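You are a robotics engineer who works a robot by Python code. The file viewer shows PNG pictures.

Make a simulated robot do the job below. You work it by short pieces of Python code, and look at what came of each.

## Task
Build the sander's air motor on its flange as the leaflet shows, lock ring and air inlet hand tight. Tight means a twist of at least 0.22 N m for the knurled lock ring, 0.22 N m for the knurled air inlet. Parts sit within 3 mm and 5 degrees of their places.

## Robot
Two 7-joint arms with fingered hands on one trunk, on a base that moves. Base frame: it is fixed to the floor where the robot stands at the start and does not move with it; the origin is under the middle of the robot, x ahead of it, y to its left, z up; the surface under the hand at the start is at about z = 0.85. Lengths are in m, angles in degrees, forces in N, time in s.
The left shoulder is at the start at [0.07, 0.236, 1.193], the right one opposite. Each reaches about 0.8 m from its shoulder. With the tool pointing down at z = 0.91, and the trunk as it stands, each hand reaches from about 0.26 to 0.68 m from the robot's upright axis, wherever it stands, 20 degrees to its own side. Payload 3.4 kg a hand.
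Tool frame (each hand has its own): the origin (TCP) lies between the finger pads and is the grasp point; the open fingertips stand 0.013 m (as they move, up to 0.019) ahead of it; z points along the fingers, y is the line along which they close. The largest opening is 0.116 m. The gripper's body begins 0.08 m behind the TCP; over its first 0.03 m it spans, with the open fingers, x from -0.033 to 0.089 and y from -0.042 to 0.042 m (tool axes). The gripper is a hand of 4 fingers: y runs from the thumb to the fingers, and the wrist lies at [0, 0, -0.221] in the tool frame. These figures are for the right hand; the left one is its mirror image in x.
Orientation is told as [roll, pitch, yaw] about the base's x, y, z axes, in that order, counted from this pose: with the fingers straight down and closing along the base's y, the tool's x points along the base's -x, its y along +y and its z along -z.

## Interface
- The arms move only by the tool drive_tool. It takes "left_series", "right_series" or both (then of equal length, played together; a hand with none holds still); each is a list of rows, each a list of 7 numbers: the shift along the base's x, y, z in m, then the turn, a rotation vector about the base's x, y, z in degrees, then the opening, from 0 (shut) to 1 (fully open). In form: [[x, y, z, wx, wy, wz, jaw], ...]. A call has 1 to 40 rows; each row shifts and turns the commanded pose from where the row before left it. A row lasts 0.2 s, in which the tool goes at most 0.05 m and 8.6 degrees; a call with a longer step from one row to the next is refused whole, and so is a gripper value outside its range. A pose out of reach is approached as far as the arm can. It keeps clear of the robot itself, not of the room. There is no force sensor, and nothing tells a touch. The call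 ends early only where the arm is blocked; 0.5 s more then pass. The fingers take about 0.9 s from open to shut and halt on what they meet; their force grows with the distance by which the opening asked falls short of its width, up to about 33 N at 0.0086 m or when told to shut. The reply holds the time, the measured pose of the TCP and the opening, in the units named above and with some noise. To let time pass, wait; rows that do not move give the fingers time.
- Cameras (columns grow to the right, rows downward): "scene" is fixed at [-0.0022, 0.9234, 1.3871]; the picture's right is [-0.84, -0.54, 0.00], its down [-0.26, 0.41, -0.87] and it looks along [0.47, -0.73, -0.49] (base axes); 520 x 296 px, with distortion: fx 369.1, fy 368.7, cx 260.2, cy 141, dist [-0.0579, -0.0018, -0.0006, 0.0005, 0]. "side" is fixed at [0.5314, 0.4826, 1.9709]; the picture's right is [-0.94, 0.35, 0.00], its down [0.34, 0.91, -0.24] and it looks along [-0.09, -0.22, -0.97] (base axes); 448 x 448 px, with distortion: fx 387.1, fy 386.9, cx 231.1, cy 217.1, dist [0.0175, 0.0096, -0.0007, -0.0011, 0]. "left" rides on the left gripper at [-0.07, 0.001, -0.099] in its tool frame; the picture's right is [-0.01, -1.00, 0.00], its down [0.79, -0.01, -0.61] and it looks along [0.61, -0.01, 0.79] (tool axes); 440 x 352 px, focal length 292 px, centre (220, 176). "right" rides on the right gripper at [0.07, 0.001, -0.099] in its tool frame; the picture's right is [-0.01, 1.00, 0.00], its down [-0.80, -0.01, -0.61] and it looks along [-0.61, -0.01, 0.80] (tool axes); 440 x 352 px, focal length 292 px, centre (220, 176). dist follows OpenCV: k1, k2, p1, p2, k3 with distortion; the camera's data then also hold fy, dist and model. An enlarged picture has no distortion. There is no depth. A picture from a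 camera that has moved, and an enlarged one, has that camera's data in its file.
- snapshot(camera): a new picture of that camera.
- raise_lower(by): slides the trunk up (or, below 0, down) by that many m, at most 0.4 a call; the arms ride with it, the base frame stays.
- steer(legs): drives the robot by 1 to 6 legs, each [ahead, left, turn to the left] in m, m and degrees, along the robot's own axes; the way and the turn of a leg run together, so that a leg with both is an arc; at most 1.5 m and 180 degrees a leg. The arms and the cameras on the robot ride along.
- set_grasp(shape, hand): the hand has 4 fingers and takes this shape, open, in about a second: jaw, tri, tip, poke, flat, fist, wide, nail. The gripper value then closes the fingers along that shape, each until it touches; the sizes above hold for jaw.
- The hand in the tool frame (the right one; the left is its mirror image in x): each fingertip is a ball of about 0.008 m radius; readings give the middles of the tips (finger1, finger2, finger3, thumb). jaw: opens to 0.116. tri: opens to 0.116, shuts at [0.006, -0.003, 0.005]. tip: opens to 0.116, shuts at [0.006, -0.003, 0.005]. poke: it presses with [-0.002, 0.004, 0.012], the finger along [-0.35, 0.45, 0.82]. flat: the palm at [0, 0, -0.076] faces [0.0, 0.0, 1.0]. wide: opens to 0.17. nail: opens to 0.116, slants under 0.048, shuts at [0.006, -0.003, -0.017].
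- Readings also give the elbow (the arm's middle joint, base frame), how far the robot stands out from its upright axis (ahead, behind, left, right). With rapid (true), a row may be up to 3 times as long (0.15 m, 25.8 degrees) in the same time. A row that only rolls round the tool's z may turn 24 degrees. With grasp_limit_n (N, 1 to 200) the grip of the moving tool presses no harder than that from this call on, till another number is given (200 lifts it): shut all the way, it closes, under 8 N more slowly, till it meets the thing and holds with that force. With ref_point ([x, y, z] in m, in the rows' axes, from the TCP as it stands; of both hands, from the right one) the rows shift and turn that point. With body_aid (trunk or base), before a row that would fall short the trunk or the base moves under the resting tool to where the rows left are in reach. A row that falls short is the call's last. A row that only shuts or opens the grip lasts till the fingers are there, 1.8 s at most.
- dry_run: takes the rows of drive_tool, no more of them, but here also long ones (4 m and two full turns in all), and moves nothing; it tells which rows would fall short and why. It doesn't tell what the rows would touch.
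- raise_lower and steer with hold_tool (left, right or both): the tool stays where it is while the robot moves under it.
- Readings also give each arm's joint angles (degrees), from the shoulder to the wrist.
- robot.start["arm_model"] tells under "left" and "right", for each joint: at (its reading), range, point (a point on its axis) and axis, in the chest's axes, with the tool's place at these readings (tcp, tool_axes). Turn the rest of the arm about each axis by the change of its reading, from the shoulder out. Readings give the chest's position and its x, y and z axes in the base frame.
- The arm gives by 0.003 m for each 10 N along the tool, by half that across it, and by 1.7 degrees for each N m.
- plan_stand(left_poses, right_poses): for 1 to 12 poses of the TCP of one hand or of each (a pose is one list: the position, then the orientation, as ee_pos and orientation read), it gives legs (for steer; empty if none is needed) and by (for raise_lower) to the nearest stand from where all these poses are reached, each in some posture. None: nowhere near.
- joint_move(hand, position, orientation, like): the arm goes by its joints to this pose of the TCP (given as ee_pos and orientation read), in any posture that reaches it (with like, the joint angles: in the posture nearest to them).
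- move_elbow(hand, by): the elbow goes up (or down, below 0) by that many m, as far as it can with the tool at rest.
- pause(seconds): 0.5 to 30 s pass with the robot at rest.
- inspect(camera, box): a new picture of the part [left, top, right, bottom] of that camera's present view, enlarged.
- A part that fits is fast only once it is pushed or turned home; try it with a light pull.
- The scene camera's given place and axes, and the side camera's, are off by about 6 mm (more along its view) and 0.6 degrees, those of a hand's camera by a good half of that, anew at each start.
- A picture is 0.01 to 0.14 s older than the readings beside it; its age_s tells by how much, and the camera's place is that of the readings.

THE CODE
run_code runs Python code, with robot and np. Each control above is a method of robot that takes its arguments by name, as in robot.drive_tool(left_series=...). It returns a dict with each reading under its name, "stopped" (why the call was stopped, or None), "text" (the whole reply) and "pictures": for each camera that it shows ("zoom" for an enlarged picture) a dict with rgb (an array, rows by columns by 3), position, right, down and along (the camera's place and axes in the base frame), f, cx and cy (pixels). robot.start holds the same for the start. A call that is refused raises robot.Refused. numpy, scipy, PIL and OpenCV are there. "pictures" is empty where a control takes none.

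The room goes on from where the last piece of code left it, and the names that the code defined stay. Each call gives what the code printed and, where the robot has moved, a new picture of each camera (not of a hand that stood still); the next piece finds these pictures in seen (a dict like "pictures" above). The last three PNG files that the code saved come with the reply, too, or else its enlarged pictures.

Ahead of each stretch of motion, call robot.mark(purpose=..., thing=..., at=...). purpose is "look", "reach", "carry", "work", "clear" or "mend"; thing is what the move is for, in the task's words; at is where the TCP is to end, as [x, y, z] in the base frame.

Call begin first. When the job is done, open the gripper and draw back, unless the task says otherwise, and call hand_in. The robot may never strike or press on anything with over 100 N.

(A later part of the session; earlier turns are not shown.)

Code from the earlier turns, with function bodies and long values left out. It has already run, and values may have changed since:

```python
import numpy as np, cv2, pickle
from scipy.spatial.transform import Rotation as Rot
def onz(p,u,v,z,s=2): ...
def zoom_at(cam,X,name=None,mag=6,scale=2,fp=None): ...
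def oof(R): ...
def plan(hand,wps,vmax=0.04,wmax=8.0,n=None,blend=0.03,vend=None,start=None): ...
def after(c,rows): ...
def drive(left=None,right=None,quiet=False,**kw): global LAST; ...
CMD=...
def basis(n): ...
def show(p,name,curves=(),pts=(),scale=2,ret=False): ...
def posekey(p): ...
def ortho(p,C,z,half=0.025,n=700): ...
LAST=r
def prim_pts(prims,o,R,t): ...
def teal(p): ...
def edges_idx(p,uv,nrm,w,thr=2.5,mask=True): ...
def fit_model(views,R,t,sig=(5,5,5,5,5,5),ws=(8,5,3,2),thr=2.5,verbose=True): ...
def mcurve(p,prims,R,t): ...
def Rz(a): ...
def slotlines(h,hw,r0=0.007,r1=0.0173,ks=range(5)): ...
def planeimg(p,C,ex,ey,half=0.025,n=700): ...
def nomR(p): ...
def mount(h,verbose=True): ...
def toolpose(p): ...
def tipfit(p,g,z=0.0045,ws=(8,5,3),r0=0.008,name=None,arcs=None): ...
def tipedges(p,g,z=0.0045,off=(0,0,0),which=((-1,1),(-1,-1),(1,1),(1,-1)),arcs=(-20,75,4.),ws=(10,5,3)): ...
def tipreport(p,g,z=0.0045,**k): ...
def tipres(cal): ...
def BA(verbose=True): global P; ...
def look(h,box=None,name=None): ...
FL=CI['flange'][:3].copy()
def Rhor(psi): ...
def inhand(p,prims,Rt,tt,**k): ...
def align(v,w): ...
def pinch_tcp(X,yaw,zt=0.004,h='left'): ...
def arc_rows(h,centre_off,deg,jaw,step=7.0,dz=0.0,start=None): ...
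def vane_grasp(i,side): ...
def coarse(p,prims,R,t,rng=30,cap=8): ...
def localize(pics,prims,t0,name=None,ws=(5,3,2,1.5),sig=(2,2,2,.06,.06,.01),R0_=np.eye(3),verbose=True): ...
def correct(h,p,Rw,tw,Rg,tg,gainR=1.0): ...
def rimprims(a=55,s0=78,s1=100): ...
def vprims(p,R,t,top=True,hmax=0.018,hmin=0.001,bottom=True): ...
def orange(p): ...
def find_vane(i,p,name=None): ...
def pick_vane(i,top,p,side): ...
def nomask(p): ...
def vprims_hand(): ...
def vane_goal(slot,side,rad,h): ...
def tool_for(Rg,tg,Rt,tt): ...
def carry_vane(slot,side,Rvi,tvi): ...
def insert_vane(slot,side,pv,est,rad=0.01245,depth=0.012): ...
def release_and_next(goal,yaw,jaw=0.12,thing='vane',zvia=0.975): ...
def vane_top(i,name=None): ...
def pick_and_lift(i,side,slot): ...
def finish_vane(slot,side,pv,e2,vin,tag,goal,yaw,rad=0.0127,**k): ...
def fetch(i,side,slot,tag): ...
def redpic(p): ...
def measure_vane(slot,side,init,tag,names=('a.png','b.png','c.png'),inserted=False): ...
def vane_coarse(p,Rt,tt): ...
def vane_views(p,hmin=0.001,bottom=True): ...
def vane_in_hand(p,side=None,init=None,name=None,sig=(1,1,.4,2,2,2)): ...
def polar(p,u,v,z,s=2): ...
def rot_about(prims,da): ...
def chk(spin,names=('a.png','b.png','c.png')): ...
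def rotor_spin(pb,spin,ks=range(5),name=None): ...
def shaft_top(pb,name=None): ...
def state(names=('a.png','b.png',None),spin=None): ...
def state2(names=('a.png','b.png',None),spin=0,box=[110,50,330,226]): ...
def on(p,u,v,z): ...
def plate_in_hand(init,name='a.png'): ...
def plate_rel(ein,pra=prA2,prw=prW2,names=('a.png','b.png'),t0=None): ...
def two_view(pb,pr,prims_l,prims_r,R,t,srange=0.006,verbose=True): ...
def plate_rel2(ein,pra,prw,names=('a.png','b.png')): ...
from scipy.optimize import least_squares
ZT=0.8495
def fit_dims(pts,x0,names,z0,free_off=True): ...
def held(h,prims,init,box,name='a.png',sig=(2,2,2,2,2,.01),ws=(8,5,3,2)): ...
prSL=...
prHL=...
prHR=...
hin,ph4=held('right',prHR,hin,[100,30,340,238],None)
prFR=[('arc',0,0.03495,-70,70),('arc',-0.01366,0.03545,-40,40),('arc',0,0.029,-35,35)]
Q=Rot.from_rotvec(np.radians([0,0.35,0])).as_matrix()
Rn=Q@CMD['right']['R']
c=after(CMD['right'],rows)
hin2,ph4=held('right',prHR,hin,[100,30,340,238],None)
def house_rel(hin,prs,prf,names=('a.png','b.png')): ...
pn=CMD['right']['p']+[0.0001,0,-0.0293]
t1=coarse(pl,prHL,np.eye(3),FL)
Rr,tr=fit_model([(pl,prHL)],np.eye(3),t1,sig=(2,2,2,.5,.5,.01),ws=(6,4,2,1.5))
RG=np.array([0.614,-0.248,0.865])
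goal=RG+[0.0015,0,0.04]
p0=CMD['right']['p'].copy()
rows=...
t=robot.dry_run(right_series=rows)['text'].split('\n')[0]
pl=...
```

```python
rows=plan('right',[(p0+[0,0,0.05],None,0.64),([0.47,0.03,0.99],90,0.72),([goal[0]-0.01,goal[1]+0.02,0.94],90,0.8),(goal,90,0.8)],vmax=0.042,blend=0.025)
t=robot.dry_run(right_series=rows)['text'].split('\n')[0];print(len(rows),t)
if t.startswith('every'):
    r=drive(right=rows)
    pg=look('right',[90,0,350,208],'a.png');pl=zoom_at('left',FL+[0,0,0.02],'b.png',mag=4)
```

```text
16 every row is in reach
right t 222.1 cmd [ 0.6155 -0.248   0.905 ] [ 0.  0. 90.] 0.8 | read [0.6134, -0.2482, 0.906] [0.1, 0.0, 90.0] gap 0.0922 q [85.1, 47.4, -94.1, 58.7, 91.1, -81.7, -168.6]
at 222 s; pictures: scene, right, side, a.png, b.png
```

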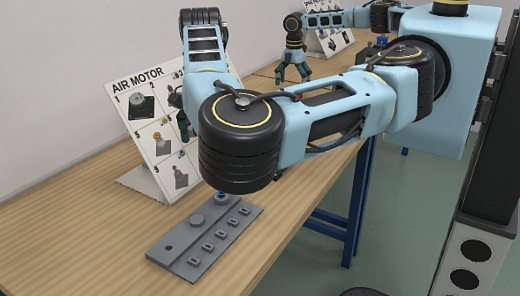

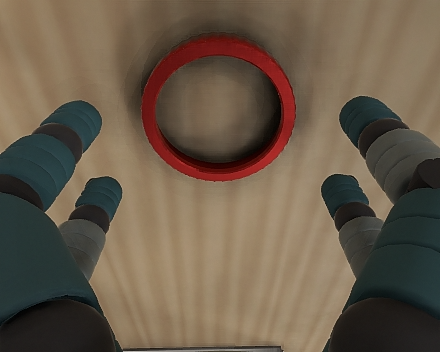

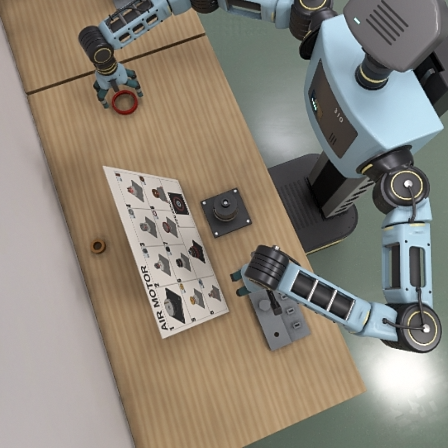

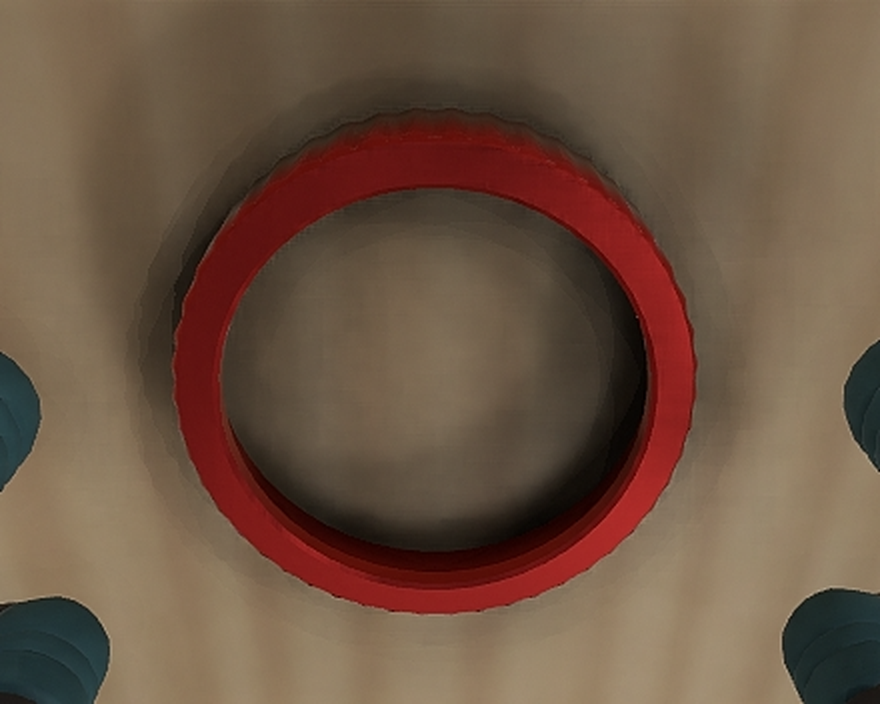

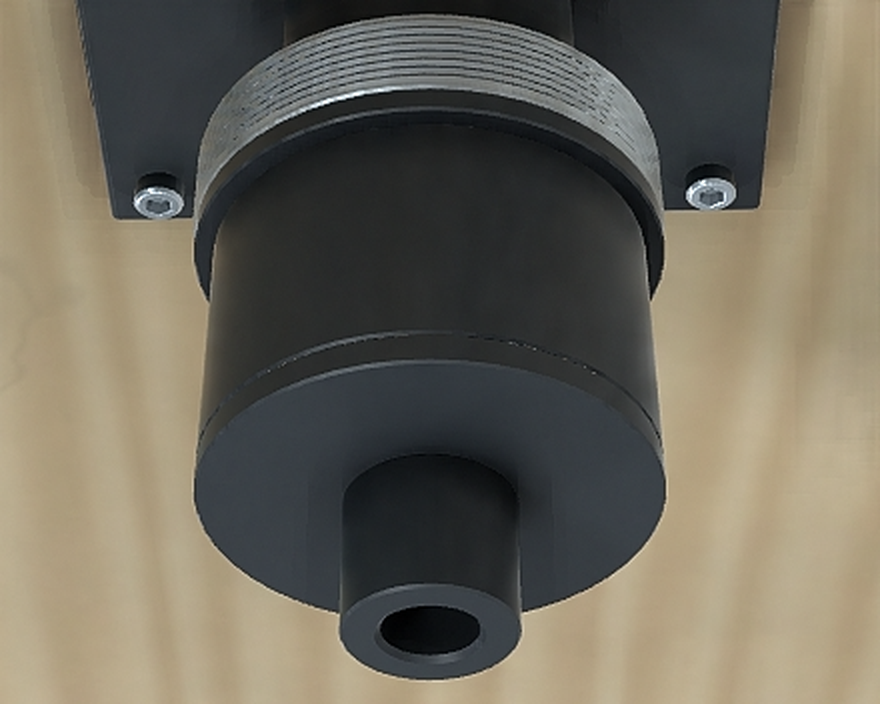

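```python
pg.pop('dpose',None)
pts=[(pg,435,109,'RO',None),(pg,300,151,'RO',None),(pg,575,156,'RO',None),(pg,173,375,'RO','H'),(pg,696,375,'RO','H'),(pg,435,614,'RO','H'),(pg,250,548,'RO','H'),(pg,620,546,'RO','H'),(pg,435,137,'RO','H'),
(pg,437,185,'RI','H'),(pg,217,380,'RI','H'),(pg,657,380,'RI','H'),(pg,435,589,'RI','H'),(pg,437,552,'RT',None),(pg,330,526,'RT',None),(pg,560,520,'RT',None)]
D,C=fit_dims(pts,[40,15,33.5,36,614,-248],['RO','H','RI','RT'],ZT)
pz=look('right',[160,140,280,200],'a.png')
```

```text
{'RO': np.float64(39.81), 'H': np.float64(15.65), 'RI': np.float64(33.77), 'RT': np.float64(37.05)} [[ 612.56 -247.47]] rms 0.27
at 222 s; pictures: a.png
```

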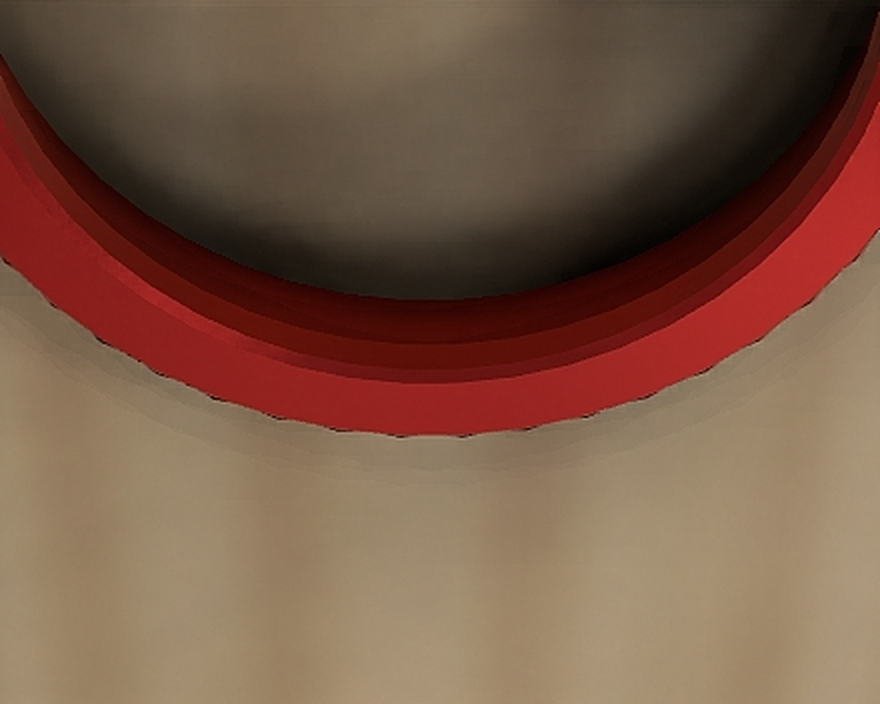

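```python
R_,t_=toolpose(pg);print(t_,CMD['right']['p']-t_)
g=CMD['right']['p']+np.r_[C[0]/1000-t_[:2],0];g[2]=0.8636
print(g)
r=drive(right=plan('right',[([g[0],g[1],0.885],87,0.78),(g,85,0.75)],vmax=0.014,blend=0.005))
pg2=look('right',[80,40,360,264]);pg2.pop('dpose',None)
prR=[('circ',0.0155,0.0338,0,359),('arc',0.0155,0.0397,70,290)]
RC=np.r_[C[0]/1000,ZT]
t1=coarse(pg2,prR,np.eye(3),RC)
Rg,tg=fit_model([(redpic(pg2),prR)],np.eye(3),t1,sig=(3,3,3,.2,.2,.01),ws=(8,5,3,2))
R_,t_=toolpose(pg2);print('in tool',(R_.T@(tg-t_)*1000).round(2),LAST['right_fingertips'])
show(pg2,'a.png',[mcurve(pg2,prR+[('arc',0,0.0399,-40,40)],Rg,tg)])
```

```text
[ 0.6119 -0.2487  0.9055] [ 0.0036  0.0007 -0.0005]
[ 0.6162 -0.2467  0.8636]
right t 223.9 cmd [ 0.6162 -0.2467  0.8636] [ 0.  0. 85.] 0.75 | read [0.6145, -0.2472, 0.8634] [-0.1, 0.0, 85.1] gap 0.0876 q [80.3, 45.4, -93.8, 55.7, 90.4, -77.1, -164.7]
t [ 613.17 -246.89  848.7 ] axis tilt(x,y) [0.08 0.12] spin -0.0 n 119 / 141 rms 0.28 sd [0.05 0.12 0.14] [0.14 0.11 0.01]
in tool [-0.49  0.14 14.87] [[0.0192, 0.0523, 0.0047], [-0.0196, 0.0507, 0.0051], [-0.0193, -0.0517, 0.0046], [0.0181, -0.0504, 0.0046]]
at 224 s; pictures: scene, right, side, a.png
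```

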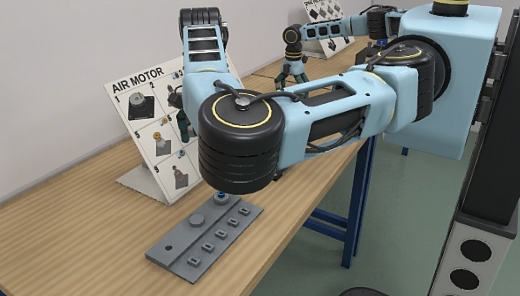

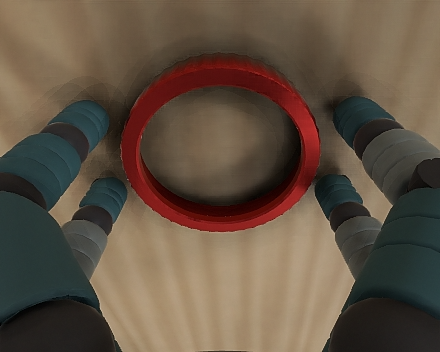

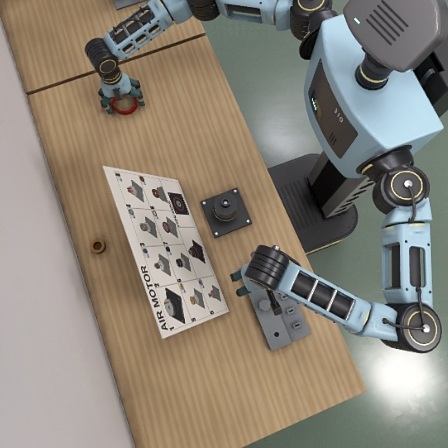

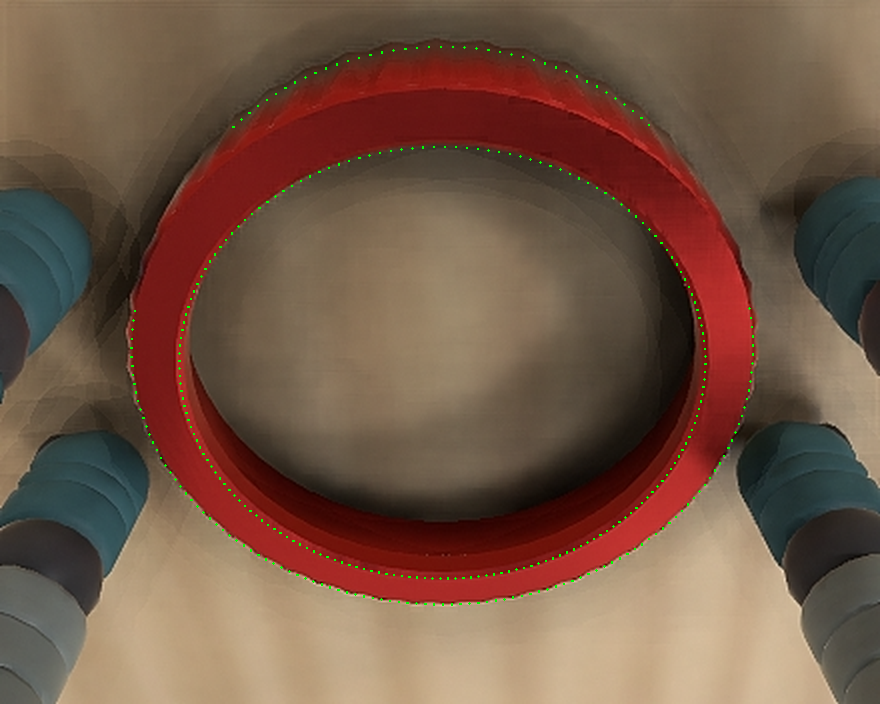

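```python
d=R_@np.array([-0.0002,0,0])
r=drive(right=[[d[0],d[1],-0.0012,0,0,0,0.67],[0,0,0,0,0,0,0]],grasp_limit_n=15)
robot.mark(purpose='carry',thing='lock ring',at=[FL[0]+0.001,FL[1],0.925])
r=drive(right=[[0,0,0.003,0,0,0,0],[0,0,0.008,0,0,0,0],[0,0,0.009,0,0,0,0]])
print(LAST['right_fingertips'])
pg3=look('right',[80,40,360,264],'a.png')
```

```text
right t 225.5 cmd [ 0.6162 -0.2465  0.8624] [ 0.  0. 85.] 0 | read [0.6155, -0.2478, 0.8646] [-0.1, 0.0, 85.1] gap 0.0633 q [80.2, 45.4, -93.8, 55.7, 90.4, -77.0, -164.7]
right t 226.8 cmd [ 0.6162 -0.2465  0.8824] [ 0.  0. 85.] 0 | read [0.615, -0.2468, 0.8835] [-0.1, 0.0, 85.1] gap 0.0633 q [82.2, 46.3, -94.2, 57.1, 90.8, -78.6, -164.2]
[[0.0182, 0.0421, 0.0044], [-0.0188, 0.0411, 0.0049], [-0.0193, -0.0391, 0.0053], [0.0188, -0.039, 0.0037]]
at 227 s; pictures: scene, right, side, a.png
```

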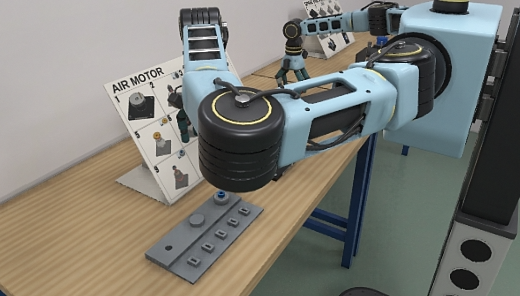

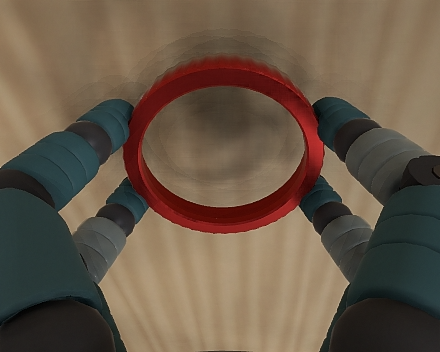

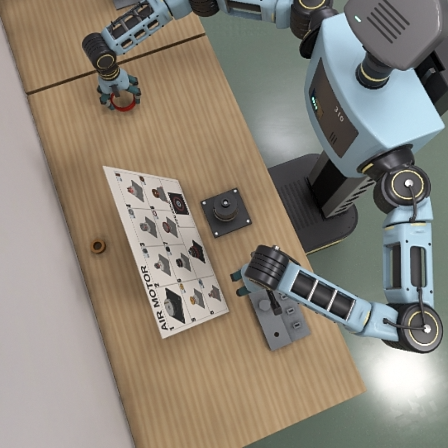

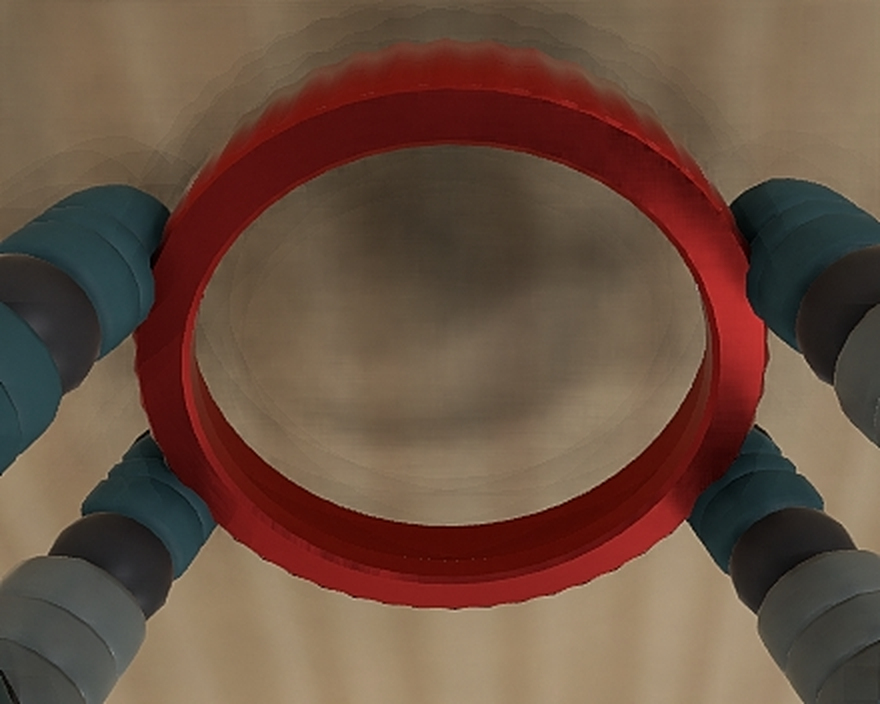

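```python
prR=[('circ',0.0155,0.0338,0,359),('arc',0.0155,0.0396,-40,40),('arc',0.0155,0.0398,140,220)]
R_,t_=toolpose(pg3)
rin,_=held('right',prR,(R_.T,np.array([-0.0003,0.0013,0.0143])),[80,40,360,264],ws=(6,4,3,2,1.5))
Rg=Rz(150-85)
H,Rh=tool_for(Rg,FL+[0,0,0.047],*rin);H=H+[0.0013,-0.0002,-0.0003];print(H,oof(Rh))
p0=CMD['right']['p'].copy()
rows=plan('right',[([0.55,-0.10,0.97],88,0),([0.46,0.08,1.003],118,0),([H[0],H[1],1.003],Rh,0)],vmax=0.038,wmax=7.5,blend=0.03)
c=after(CMD['right'],rows);rows+=plan('right',[(H,Rh,0)],start=c,vmax=0.012)
t=robot.dry_run(right_series=rows)['text'].split('\n')[0];print(len(rows),t)
for k in range(1,len(rows)+1): print(after(CMD['right'],rows[:k])['p'].round(3),end=' ')
```

```text
t [ 610.74 -247.76  868.22] axis tilt(x,y) [ 1.07 -0.29] spin 0.0 n 181 / 196 rms 0.32 sd [0.03 0.09 0.09] [0.14 0.13 0.01]
in tool [-0.15  1.84 14.2 ] axis in tool [ 0.14 -1.26]
[0.4435 0.2064 0.9709] [ -1.2648   0.1375 150.1657]
22 every row is in reach
[ 0.613 -0.239  0.887] [ 0.603 -0.217  0.9  ] [ 0.59  -0.188  0.917] [ 0.577 -0.159  0.935] [ 0.564 -0.13   0.952] [ 0.55  -0.1    0.967] [ 0.534 -0.069  0.976] [ 0.518 -0.037  0.982] [ 0.502 -0.004  0.988] [0.486 0.028 0.993] [0.47  0.06  0.999] [0.459 0.093 1.003] [0.455 0.122 1.003] [0.451 0.15  1.003] [0.447 0.178 1.003] [0.444 0.199 1.003] [0.443 0.206 1.003] [0.443 0.206 1.   ] [0.443 0.206 0.992] [0.443 0.206 0.982] [0.443 0.206 0.974] [0.443 0.206 0.971]
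at 227 s; pictures: scene, side, a.png
```

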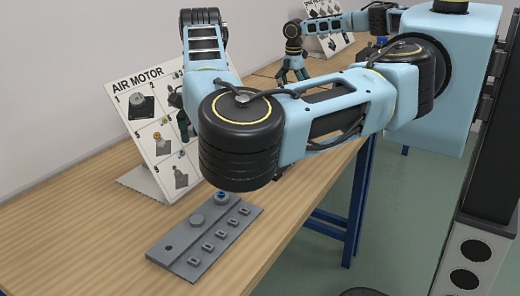

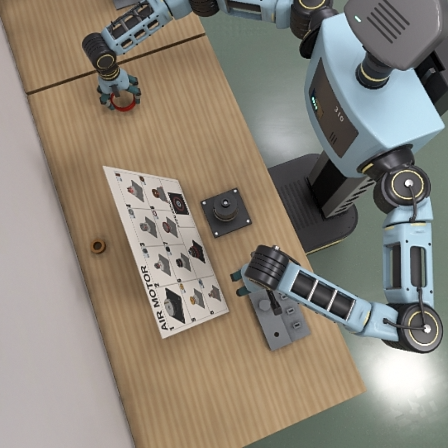

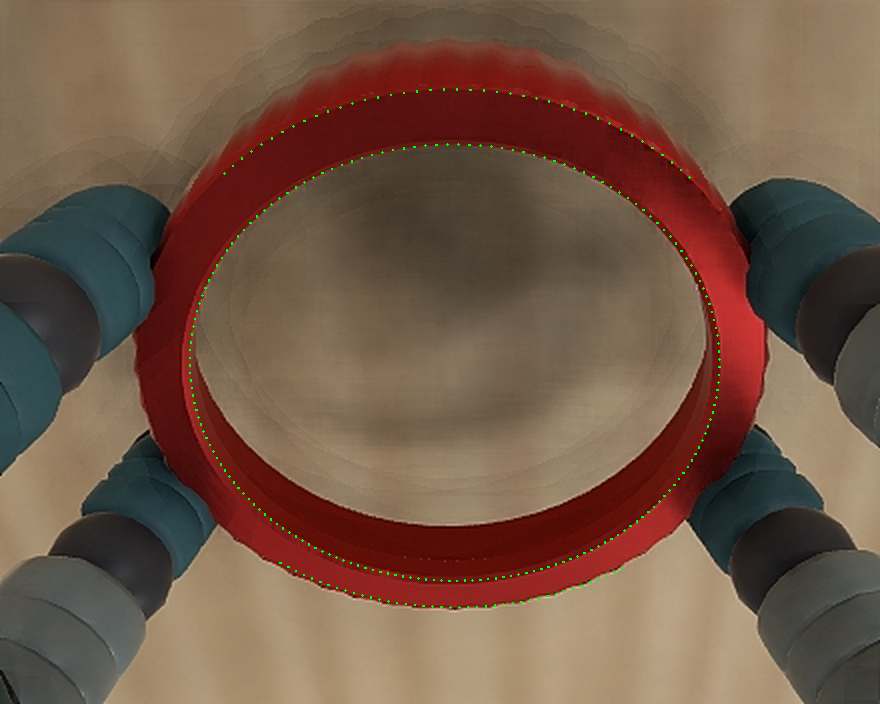

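```python
pts=[(pg2,445,40,'RK',None),(pg2,330,62,'RK',None),(pg2,129,335,'RK','H'),(pg2,757,330,'RK','H'),(pg2,440,604,'RK','H'),(pg2,445,88,'RO','H'),
(pg2,443,142,'RI','H'),(pg2,178,355,'RI','H'),(pg2,707,355,'RI','H'),(pg2,440,579,'RI','H'),(pg2,190,345,'RJ','HJ'),(pg2,695,335,'RJ','HJ'),(pg2,440,570,'RJ','HJ'),(pg2,440,521,'RT',None)]
D,C=fit_dims(pts,[40,40,15,33.8,33,14.7,36,614,-248],['RK','RO','H','RI','RJ','HJ','RT'],ZT)
def fit_pts(p,pts,R0,t0,sig=(2,2,2,2,2)):
    """pts: (u,v,r,h) on circles of a turned part"""
    o=np.array(p['position'])
    rays=[(lambda X,o_:(X-o_)/np.linalg.norm(X-o_))(onz(p,u,v,0.5),toolpose(p)[1]+toolpose(p)[0]@(np.array([0.07,0.001,-0.099]))*0+ (o-toolpose(p)[1])) for u,v,_,_ in pts]
    def f(x):
        R=Rot.from_rotvec([x[3],x[4],0]).as_matrix()@R0;t=t0+x[:3];res=[]
        for d,(u,v,r,h) in zip(rays,pts):
            oo=R.T@(o-t);dd=R.T@d;X=oo+dd*(h-oo[2])/dd[2];res.append((np.hypot(*X[:2])-r)*1000/0.15)
        return np.r_[res,x[:3]*1000/np.array(sig[:3]),np.degrees(x[3:])/np.array(sig[3:])]
    s=least_squares(f,np.zeros(5),x_scale=1e-3);x=s.x
    return Rot.from_rotvec([x[3],x[4],0]).as_matrix()@R0,t0+x[:3]
HR=D['H']/1000
prR=[('arc',HR,D['RI']/1000,50,310),('arc',HR,D['RO']/1000,-40,40),('arc',HR,D['RK']/1000-0.0001,140,220)]
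rin,_=held('right',prR,(R_.T,np.array([-0.0003,0.0014,0.0143+HR-0.0155])),[80,40,360,264],ws=(3,2,1.5,1.2),sig=(1,1,1,1,1,.01))
```

```text
{'RK': np.float64(39.32), 'RO': np.float64(39.03), 'H': np.float64(16.29), 'RI': np.float64(33.43), 'RJ': np.float64(32.16), 'HJ': np.float64(15.79), 'RT': np.float64(37.07)} [[ 613.   -248.38]] rms 0.08
t [ 611.35 -247.99  867.01] axis tilt(x,y) [-0.21 -0.23] spin -0.0 n 111 / 112 rms 0.18 sd [0.03 0.08 0.1 ] [0.23 0.17 0.01]
in tool [ 0.03  1.22 15.42] axis in tool [0.18 0.02]
at 227 s; pictures: a.png
```

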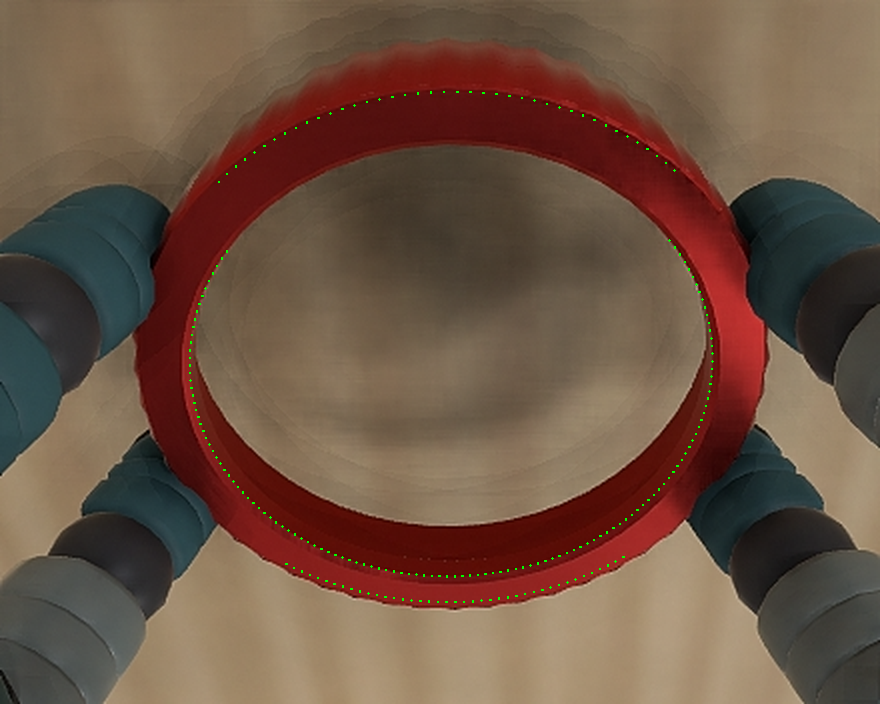

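```python
k=40.2/39.32;HR=0.01629*k;RK,RO,RI=0.0402,0.03903*k,0.03343*k
P3=[(182,355,RI,HR),(720,355,RI,HR),(450,141,RI,HR),(450,584,RI,HR),(135,345,RK,HR),(768,345,RK,HR),(450,608,RK,HR),(452,88,RO,HR),(455,41,RK,0)]
R_,t_=toolpose(pg3);Rg,tg=fit_pts(pg3,P3,np.eye(3),t_+R_@[0,0.0012,0.015],sig=(2,2,3,.3,.3))
print(HR,(R_.T@(tg-t_)*1000).round(2),np.degrees((R_.T@Rg)[:2,2]).round(2))
rin=(R_.T@np.eye(3),np.array([0.0,0.0012,0.0155]))
H,Rh=tool_for(Rz(150-85),FL+[0,0,0.047],*rin);H=H+[0.0013,-0.0002,-0.0003];print(H,oof(Rh))
rows=plan('right',[([0.55,-0.10,0.97],88,0),([0.46,0.08,1.004],118,0),([H[0],H[1],1.004],Rh,0)],vmax=0.038,wmax=7.5,blend=0.03)
c=after(CMD['right'],rows);rows+=plan('right',[(H,Rh,0)],start=c,vmax=0.012)
t=robot.dry_run(right_series=rows)['text'].split('\n')[0];print(len(rows),t)
if t.startswith('every'):
    r=drive(right=rows)
    pb=look('right',[80,0,360,224],'a.png');pl=zoom_at('left',FL+[0,0,0.03],'b.png',mag=3.6)
```

```text
0.016654577822990842 [ 0.12  0.21 13.34] [-0.07 -0.19]
[0.4432 0.2061 0.9722] [ -0.174   -0.0632 150.1664]
22 every row is in reach
right t 232.6 cmd [0.4432 0.2061 0.9722] [ -0.17  -0.06 150.17] 0.0 | read [0.4425, 0.2057, 0.9728] [-0.4, -0.3, 150.2] gap 0.063 q [91.0, 5.7, -90.8, 90.0, 91.0, -88.9, -155.8]
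at 233 s; pictures: scene, right, side, a.png, b.png
```

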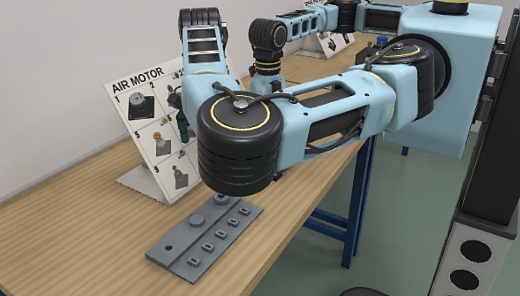

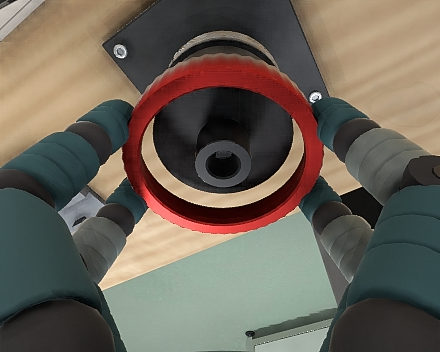

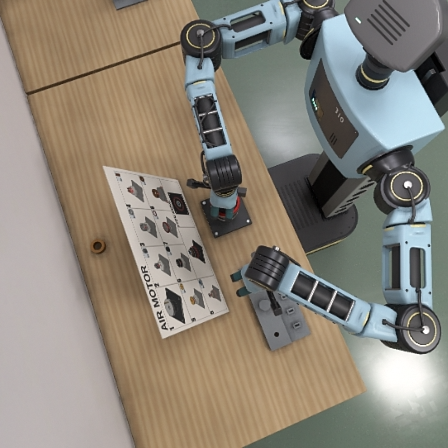

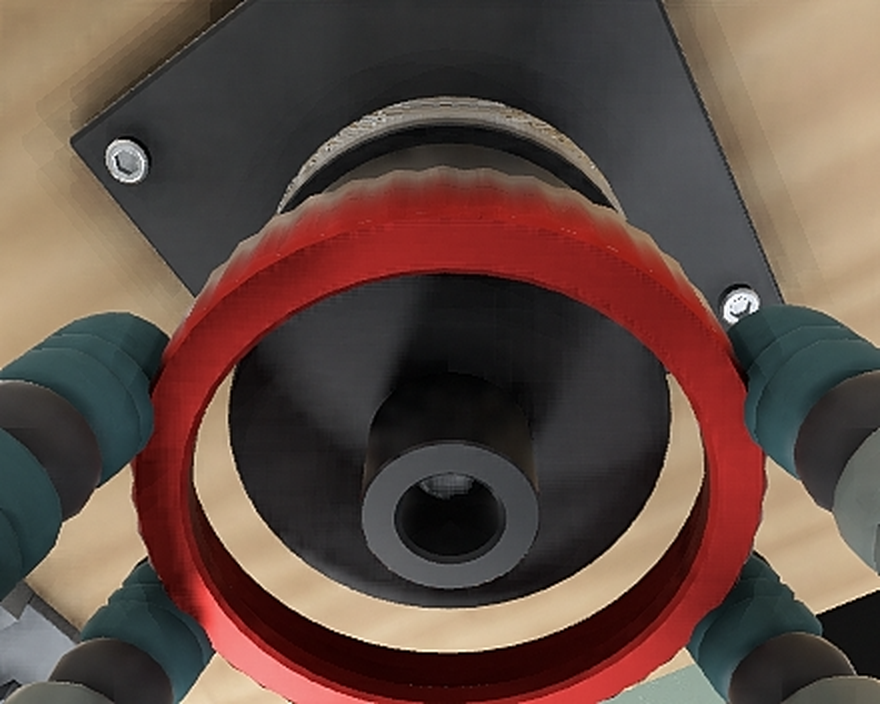

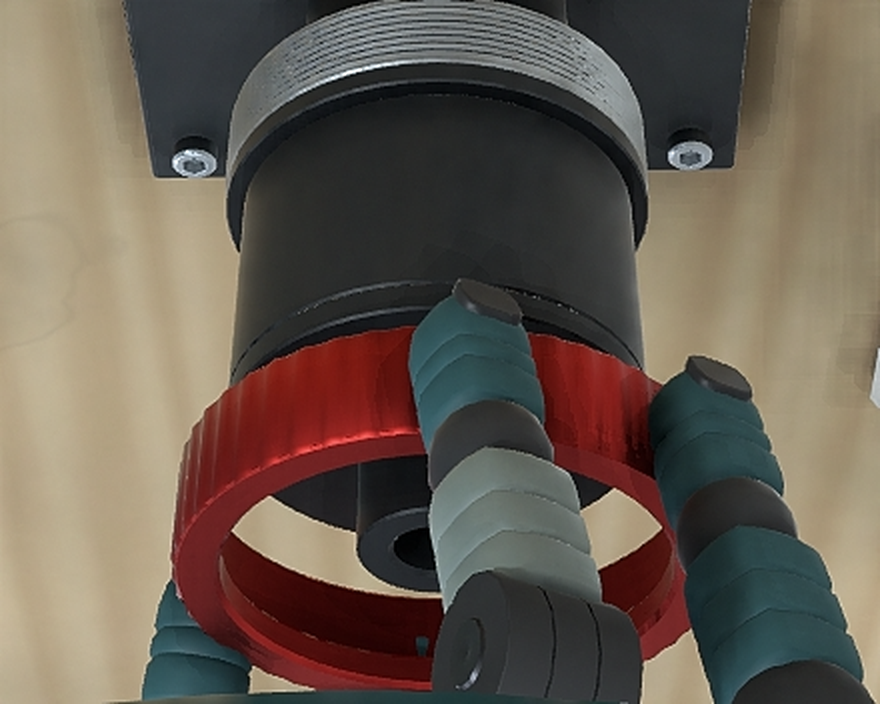

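```python
prHR2=[('arc',0.0426,0.0326,80,280),('circ',0.0616,0.0074,0,359),('arc',0.0616,0.0117,-70,70),('arc',-0.01366,0.03545,-35,35),('arc',0.0039,0.0326,-25,25)]
prHL2=[('arc',-0.01366,0.03545,-70,70),('arc',0.0034,0.0356,80,105),('arc',0.0034,0.0356,-105,-80),('arc',0.0039,0.0326,-50,50),('arc',0.0378,0.0326,-50,50),('sil',0.0326,0.02,0.036,1),('sil',0.0326,0.02,0.036,-1)]
localize([pb],prHR2,FL,None,ws=(8,5,3,2,1.5));localize([pl],prHL2,FL,None,sig=(2,2,2,.02,.02,.01))
def ray(p,u,v):
    a=onz(p,u,v,0.9);b=onz(p,u,v,0.8);d=b-a;return a,d/np.linalg.norm(d)
def bundle(pts,dims,free,t0,sig=(3,3,3,.5,.5),R0=np.eye(3),dsig=1.0):
    rs=[ray(p,u,v) for p,u,v,_,_ in pts]
    def un(x):
        D=dict(dims)
        for i,n in enumerate(free): D[n]=dims[n]+x[5+i]
        return Rot.from_rotvec(np.radians([x[3],x[4],0])).as_matrix()@R0,t0+x[:3]/1000,D
    def f(x):
        R,t,D=un(x);res=[]
        for (o,d),(p,u,v,rn,hn) in zip(rs,pts):
            oo=R.T@(o-t)*1000;dd=R.T@d;h=D[hn] if hn else 0;X=oo+dd*(h-oo[2])/dd[2]
            n=np.r_[X[:2]/np.hypot(*X[:2]),0];tg=np.cross([0,0,1],n);w=np.cross(tg,dd);w/=np.linalg.norm(w)
            res.append((np.hypot(*X[:2])-D[rn])*abs(w@n)/0.15)
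        return np.r_[res,x[:5]/np.array(sig),x[5:]/dsig]
    s=least_squares(f,np.zeros(5+len(free)));R,t,D=un(s.x)
    print('t-FL',((t-FL)*1000).round(2),'axis',np.degrees(R[:2,2]).round(2),{k:round(float(v),2) for k,v in D.items()},'res',(s.fun[:len(pts)]*0.15).round(1))
    return R,t,D
pts=[(pb,452,168,'RK',None),(pb,330,192,'RK',None),(pb,133,470,'RK','H'),(pb,767,470,'RK','H'),(pb,452,217,'RO','H'),(pb,450,268,'RI','H'),(pb,180,480,'RI','H'),(pb,719,480,'RI','H'),(pb,452,653,'RT',None),(pb,300,609,'RT',None),(pb,600,609,'RT',None),
(pl,400,327,'RK',None),(pl,300,350,'RK',None),(pl,600,349,'RK',None),(pl,171,555,'RK','H'),(pl,690,580,'RK','H'),(pl,400,431,'RO','H'),(pl,300,449,'RO','H'),(pl,400,456,'RI','H'),(pl,214,560,'RI','H'),(pl,380,592,'RT',None)]
Rr,tr,DR=bundle(pts,dict(RK=40.2,RO=39.9,RI=34.1,H=16.3,RT=37),['RK','RO','RI','H','RT'],FL+[0,0,0.048])
prRR=[('circ',DR['H']/1000,DR['RI']/1000,0,359),('circ',DR['H']/1000,DR['RK']/1000,0,359),('arc',0,DR['RK']/1000,-70,70)]
show(pb,'a.png',[mcurve(pb,prHR2,np.eye(3),FL),mcurve(pb,prRR,Rr,tr)]);show(pl,'b.png',[mcurve(pl,prHL2,np.eye(3),FL),mcurve(pl,prRR,Rr,tr)])
R_,t_=toolpose(pb);print('ring in tool',(R_.T@(tr-t_)*1000).round(2),'cmd-act',((CMD['right']['p']-t_)*1000).round(2))
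```

```text
t [440.73 203.22 908.57] axis tilt(x,y) [-0.04  0.02] spin 0.0 n 172 / 197 rms 0.27 sd [0.05 0.05 0.08] [0.05 0.05 0.01]
  dpose [0.7  2.09 1.36] [ 0.02  0.04 -0.  ]
t [440.29 204.03 910.81] axis tilt(x,y) [ 0. -0.] spin 0.0 n 121 / 136 rms 0.3 sd [0.05 0.33 0.27] [0.02 0.02 0.01]
  dpose [ 1.01  1.32 -0.82] [-0. -0. -0.]
t-FL [ 0.01 -0.03 49.47] axis [ 3.37 -0.87] {'RK': 39.96, 'RO': 38.97, 'RI': 33.87, 'H': 14.5, 'RT': 34.86} res [ 0.6  0.5  0.6  0.4 -0.3 -0.6  0.8  0.6 -0.2  0.1 -0.2  0.1  0.2 -0.5 -0.4 -2.  -0.2  0.6 -0.7 -0.5  0.4]
ring in tool [-0.9   1.21 13.83] cmd-act [ 0.48  0.31 -1.1 ]
at 233 s; pictures: a.png, b.png
```

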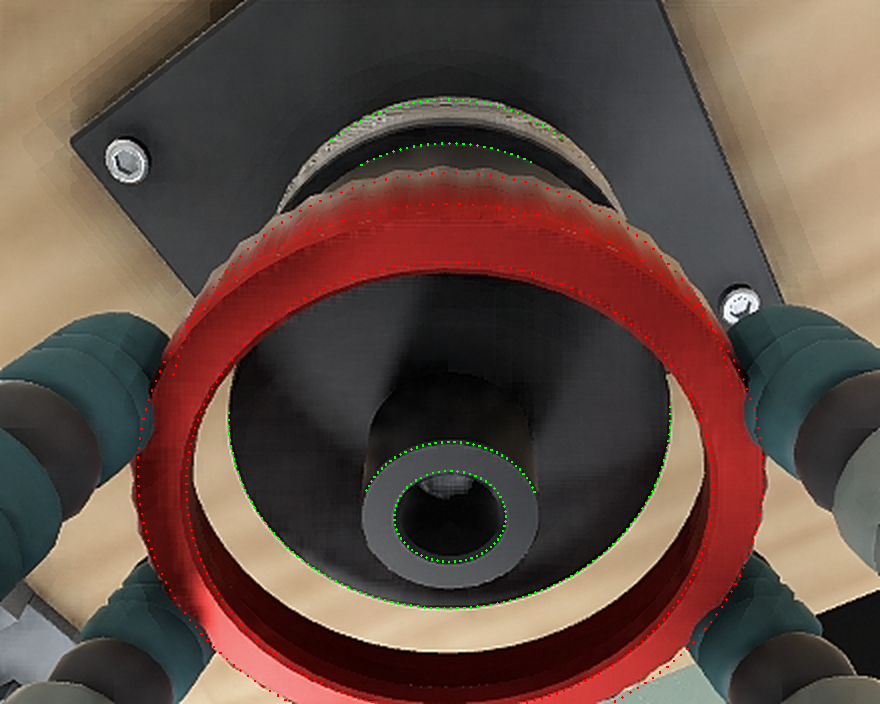

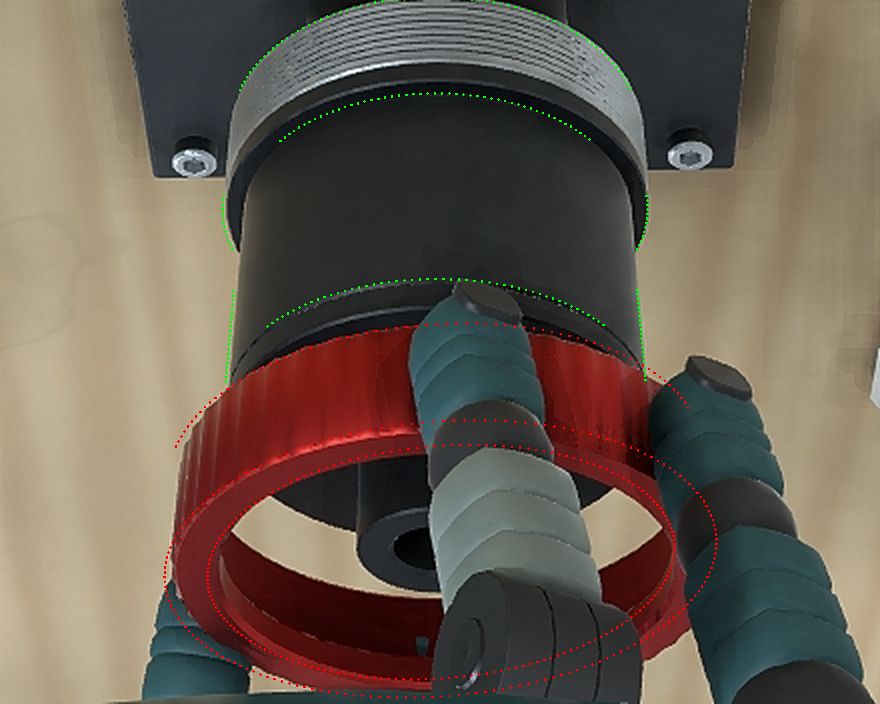

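```python
pl=zoom_at('left',FL+[0,0,0.024],mag=3.4)
prHL2=[('arc',-0.01366,0.03545,-80,80),('sil',0.03545,-0.012,-0.002,1),('sil',0.03545,-0.012,-0.002,-1),('arc',0,0.0356,-60,60),('arc',0.0378,0.0326,-50,50),('sil',0.0326,0.018,0.036,1),('sil',0.0326,0.018,0.036,-1)]
localize([pl],prHL2,FL,None,sig=(3,3,3,.02,.02,.01),ws=(10,7,5,3,2,1.5))
show(pl,'b.png',[mcurve(pl,prHL2,np.eye(3),FL)])
```

```text
t [440.53 207.4  913.91] axis tilt(x,y) [ 0. -0.] spin -0.0 n 162 / 187 rms 0.34 sd [0.04 0.29 0.24] [0.02 0.02 0.01]
  dpose [ 0.77 -2.05 -3.92] [-0. -0.  0.]
at 233 s; pictures: b.png
```

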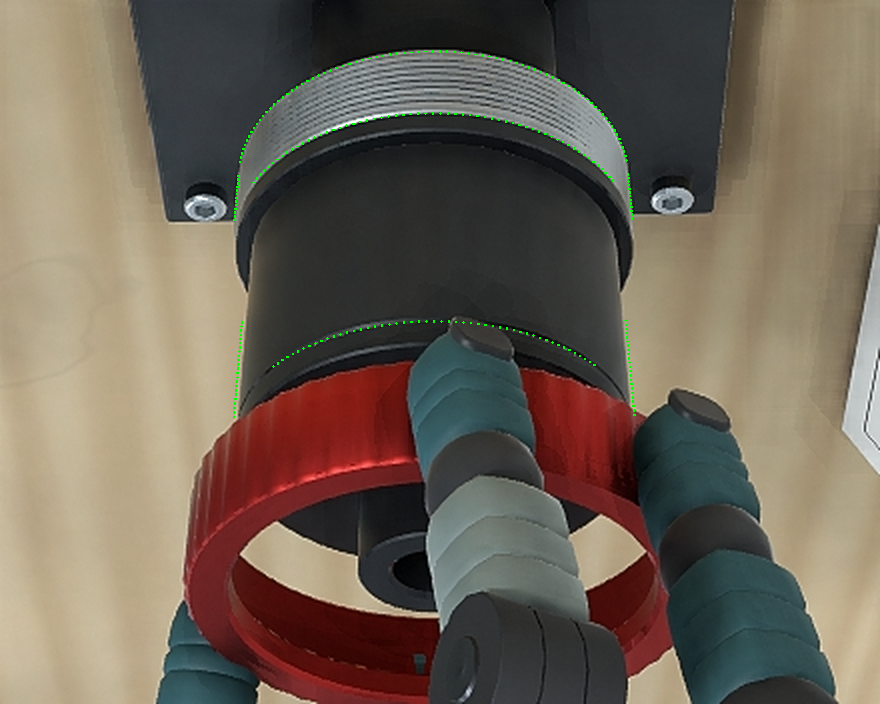

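```python
prHL2=[('arc',-0.01366,0.03545,-80,80),('sil',0.03545,-0.012,-0.002,1),('sil',0.03545,-0.012,-0.002,-1),('arc',0,0.0355,-60,60),('arc',0.0378,0.0324,-50,50),('sil',0.0323,0.018,0.036,1),('sil',0.0323,0.018,0.036,-1)]
pz=zoom_at('left',FL+[0,0,0.056],'c.png',mag=4.4)
d=localize([pl],prHL2,FL,None,sig=(3,1,1,.02,.02,.01),ws=(10,7,5,3,2,1.5));pz['dpose']=d
prRa=[('arc',0,0.0402,-65,-20),('arc',0,0.0402,12,65),('sil',0.0402,0.003,0.014,1),('arc',0.016,0.0399,15,80),('arc',0.016,0.034,15,100)]
t0=FL+[0.0005,-0.0004,0.049]
show(pz,'b.png',[mcurve(pz,[('circ',0.016,0.034,0,359),('circ',0.016,0.0402,0,359),('arc',0,0.0402,-90,90)],np.eye(3),t0),mcurve(pz,[('circ',0.0616,0.012,0,359),('circ',0.0426,0.0324,0,359)],np.eye(3),FL)])
```

```text
t [440.61 204.44 911.3 ] axis tilt(x,y) [-0. -0.] spin 0.0 n 144 / 187 rms 0.29 sd [0.03 0.29 0.25] [0.02 0.02 0.01]
  dpose [ 0.7   0.92 -1.32] [-0.  0. -0.]
at 233 s; pictures: c.png, b.png
```

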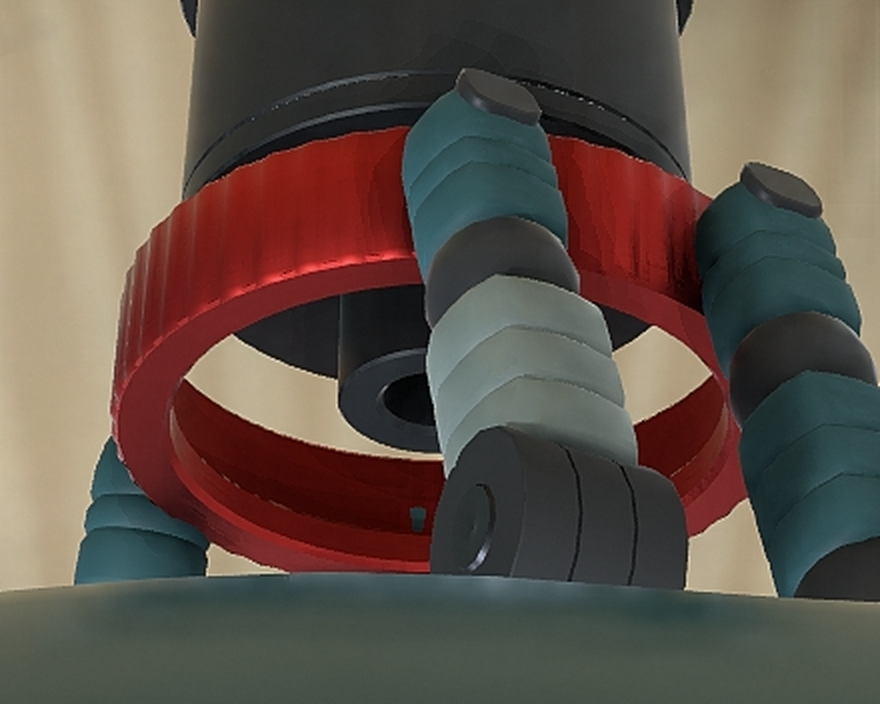

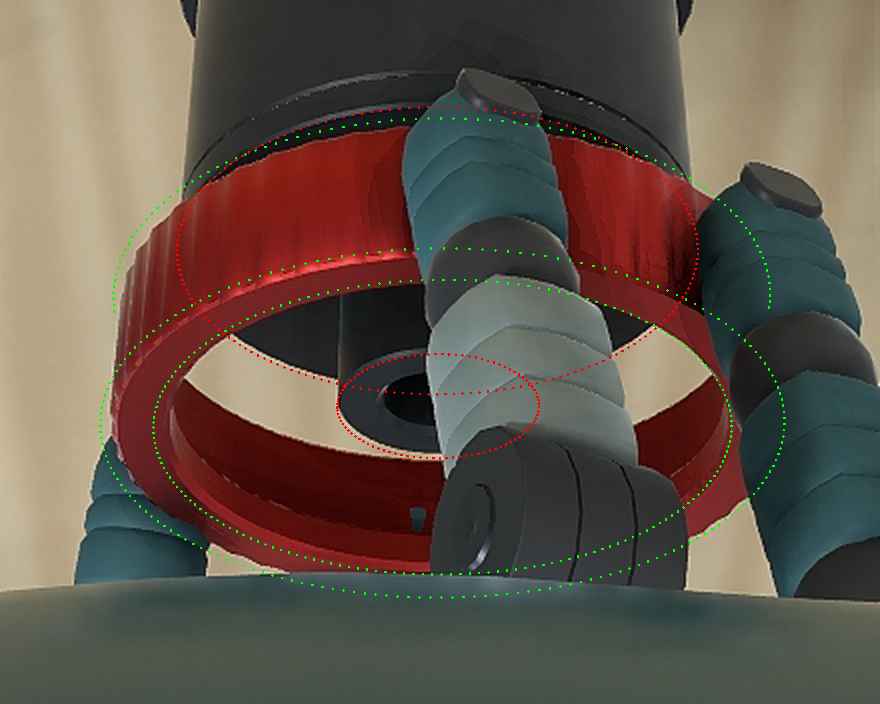

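```python
pts=[(pb,452,168,'RK',None),(pb,330,192,'RK',None),(pb,133,470,'RK','H'),(pb,767,470,'RK','H'),(pb,452,217,'RO','H'),(pb,450,268,'RI','H'),(pb,180,480,'RI','H'),(pb,719,480,'RI','H'),
(pz,400,126,'RK',None),(pz,300,144,'RK',None),(pz,200,189,'RK',None),(pz,600,146,'RK',None),(pz,690,183,'RK',None),(pz,111,415,'RK','H'),(pz,400,258,'RO','H'),(pz,280,280,'RO','H'),(pz,400,285,'RI','H'),(pz,164,430,'RI','H'),(pz,738,435,'RI','H'),(pz,720,523,'RK','H'),(pz,240,556,'RK','H')]
Rr,tr,DR=bundle(pts,dict(RK=40.2,RO=39.9,RI=34.1,H=16.3),['RK','RO','RI','H'],FL+[0,0,0.048],sig=(3,3,3,.4,.4))
prRR=[('circ',DR['H']/1000,DR['RI']/1000,0,359),('circ',DR['H']/1000,DR['RK']/1000,0,359),('arc',0,DR['RK']/1000,-70,70)]
show(pb,'a.png',[mcurve(pb,prRR,Rr,tr)]);show(pz,'b.png',[mcurve(pz,prRR,Rr,tr)])
R_,t_=toolpose(pb);print('ring in tool',(R_.T@(tr-t_)*1000).round(2),np.degrees((R_.T@Rr)[:2,2]).round(2))
```

```text
t-FL [ 1.33 -0.46 49.31] axis [-0.24 -0.39] {'RK': 39.79, 'RO': 39.14, 'RI': 33.96, 'H': 15.58} res [-0.1 -0.2  0.1  0.3 -0.  -0.2  0.2  0.3  0.2  0.1 -0.1 -0.1 -0.1  0.   0.  -0.  -0.1 -0.4  0.1 -0.2 -0.2]
ring in tool [ 0.46  0.93 13.99] [-0.24  0.17]
at 233 s; pictures: a.png, b.png
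```

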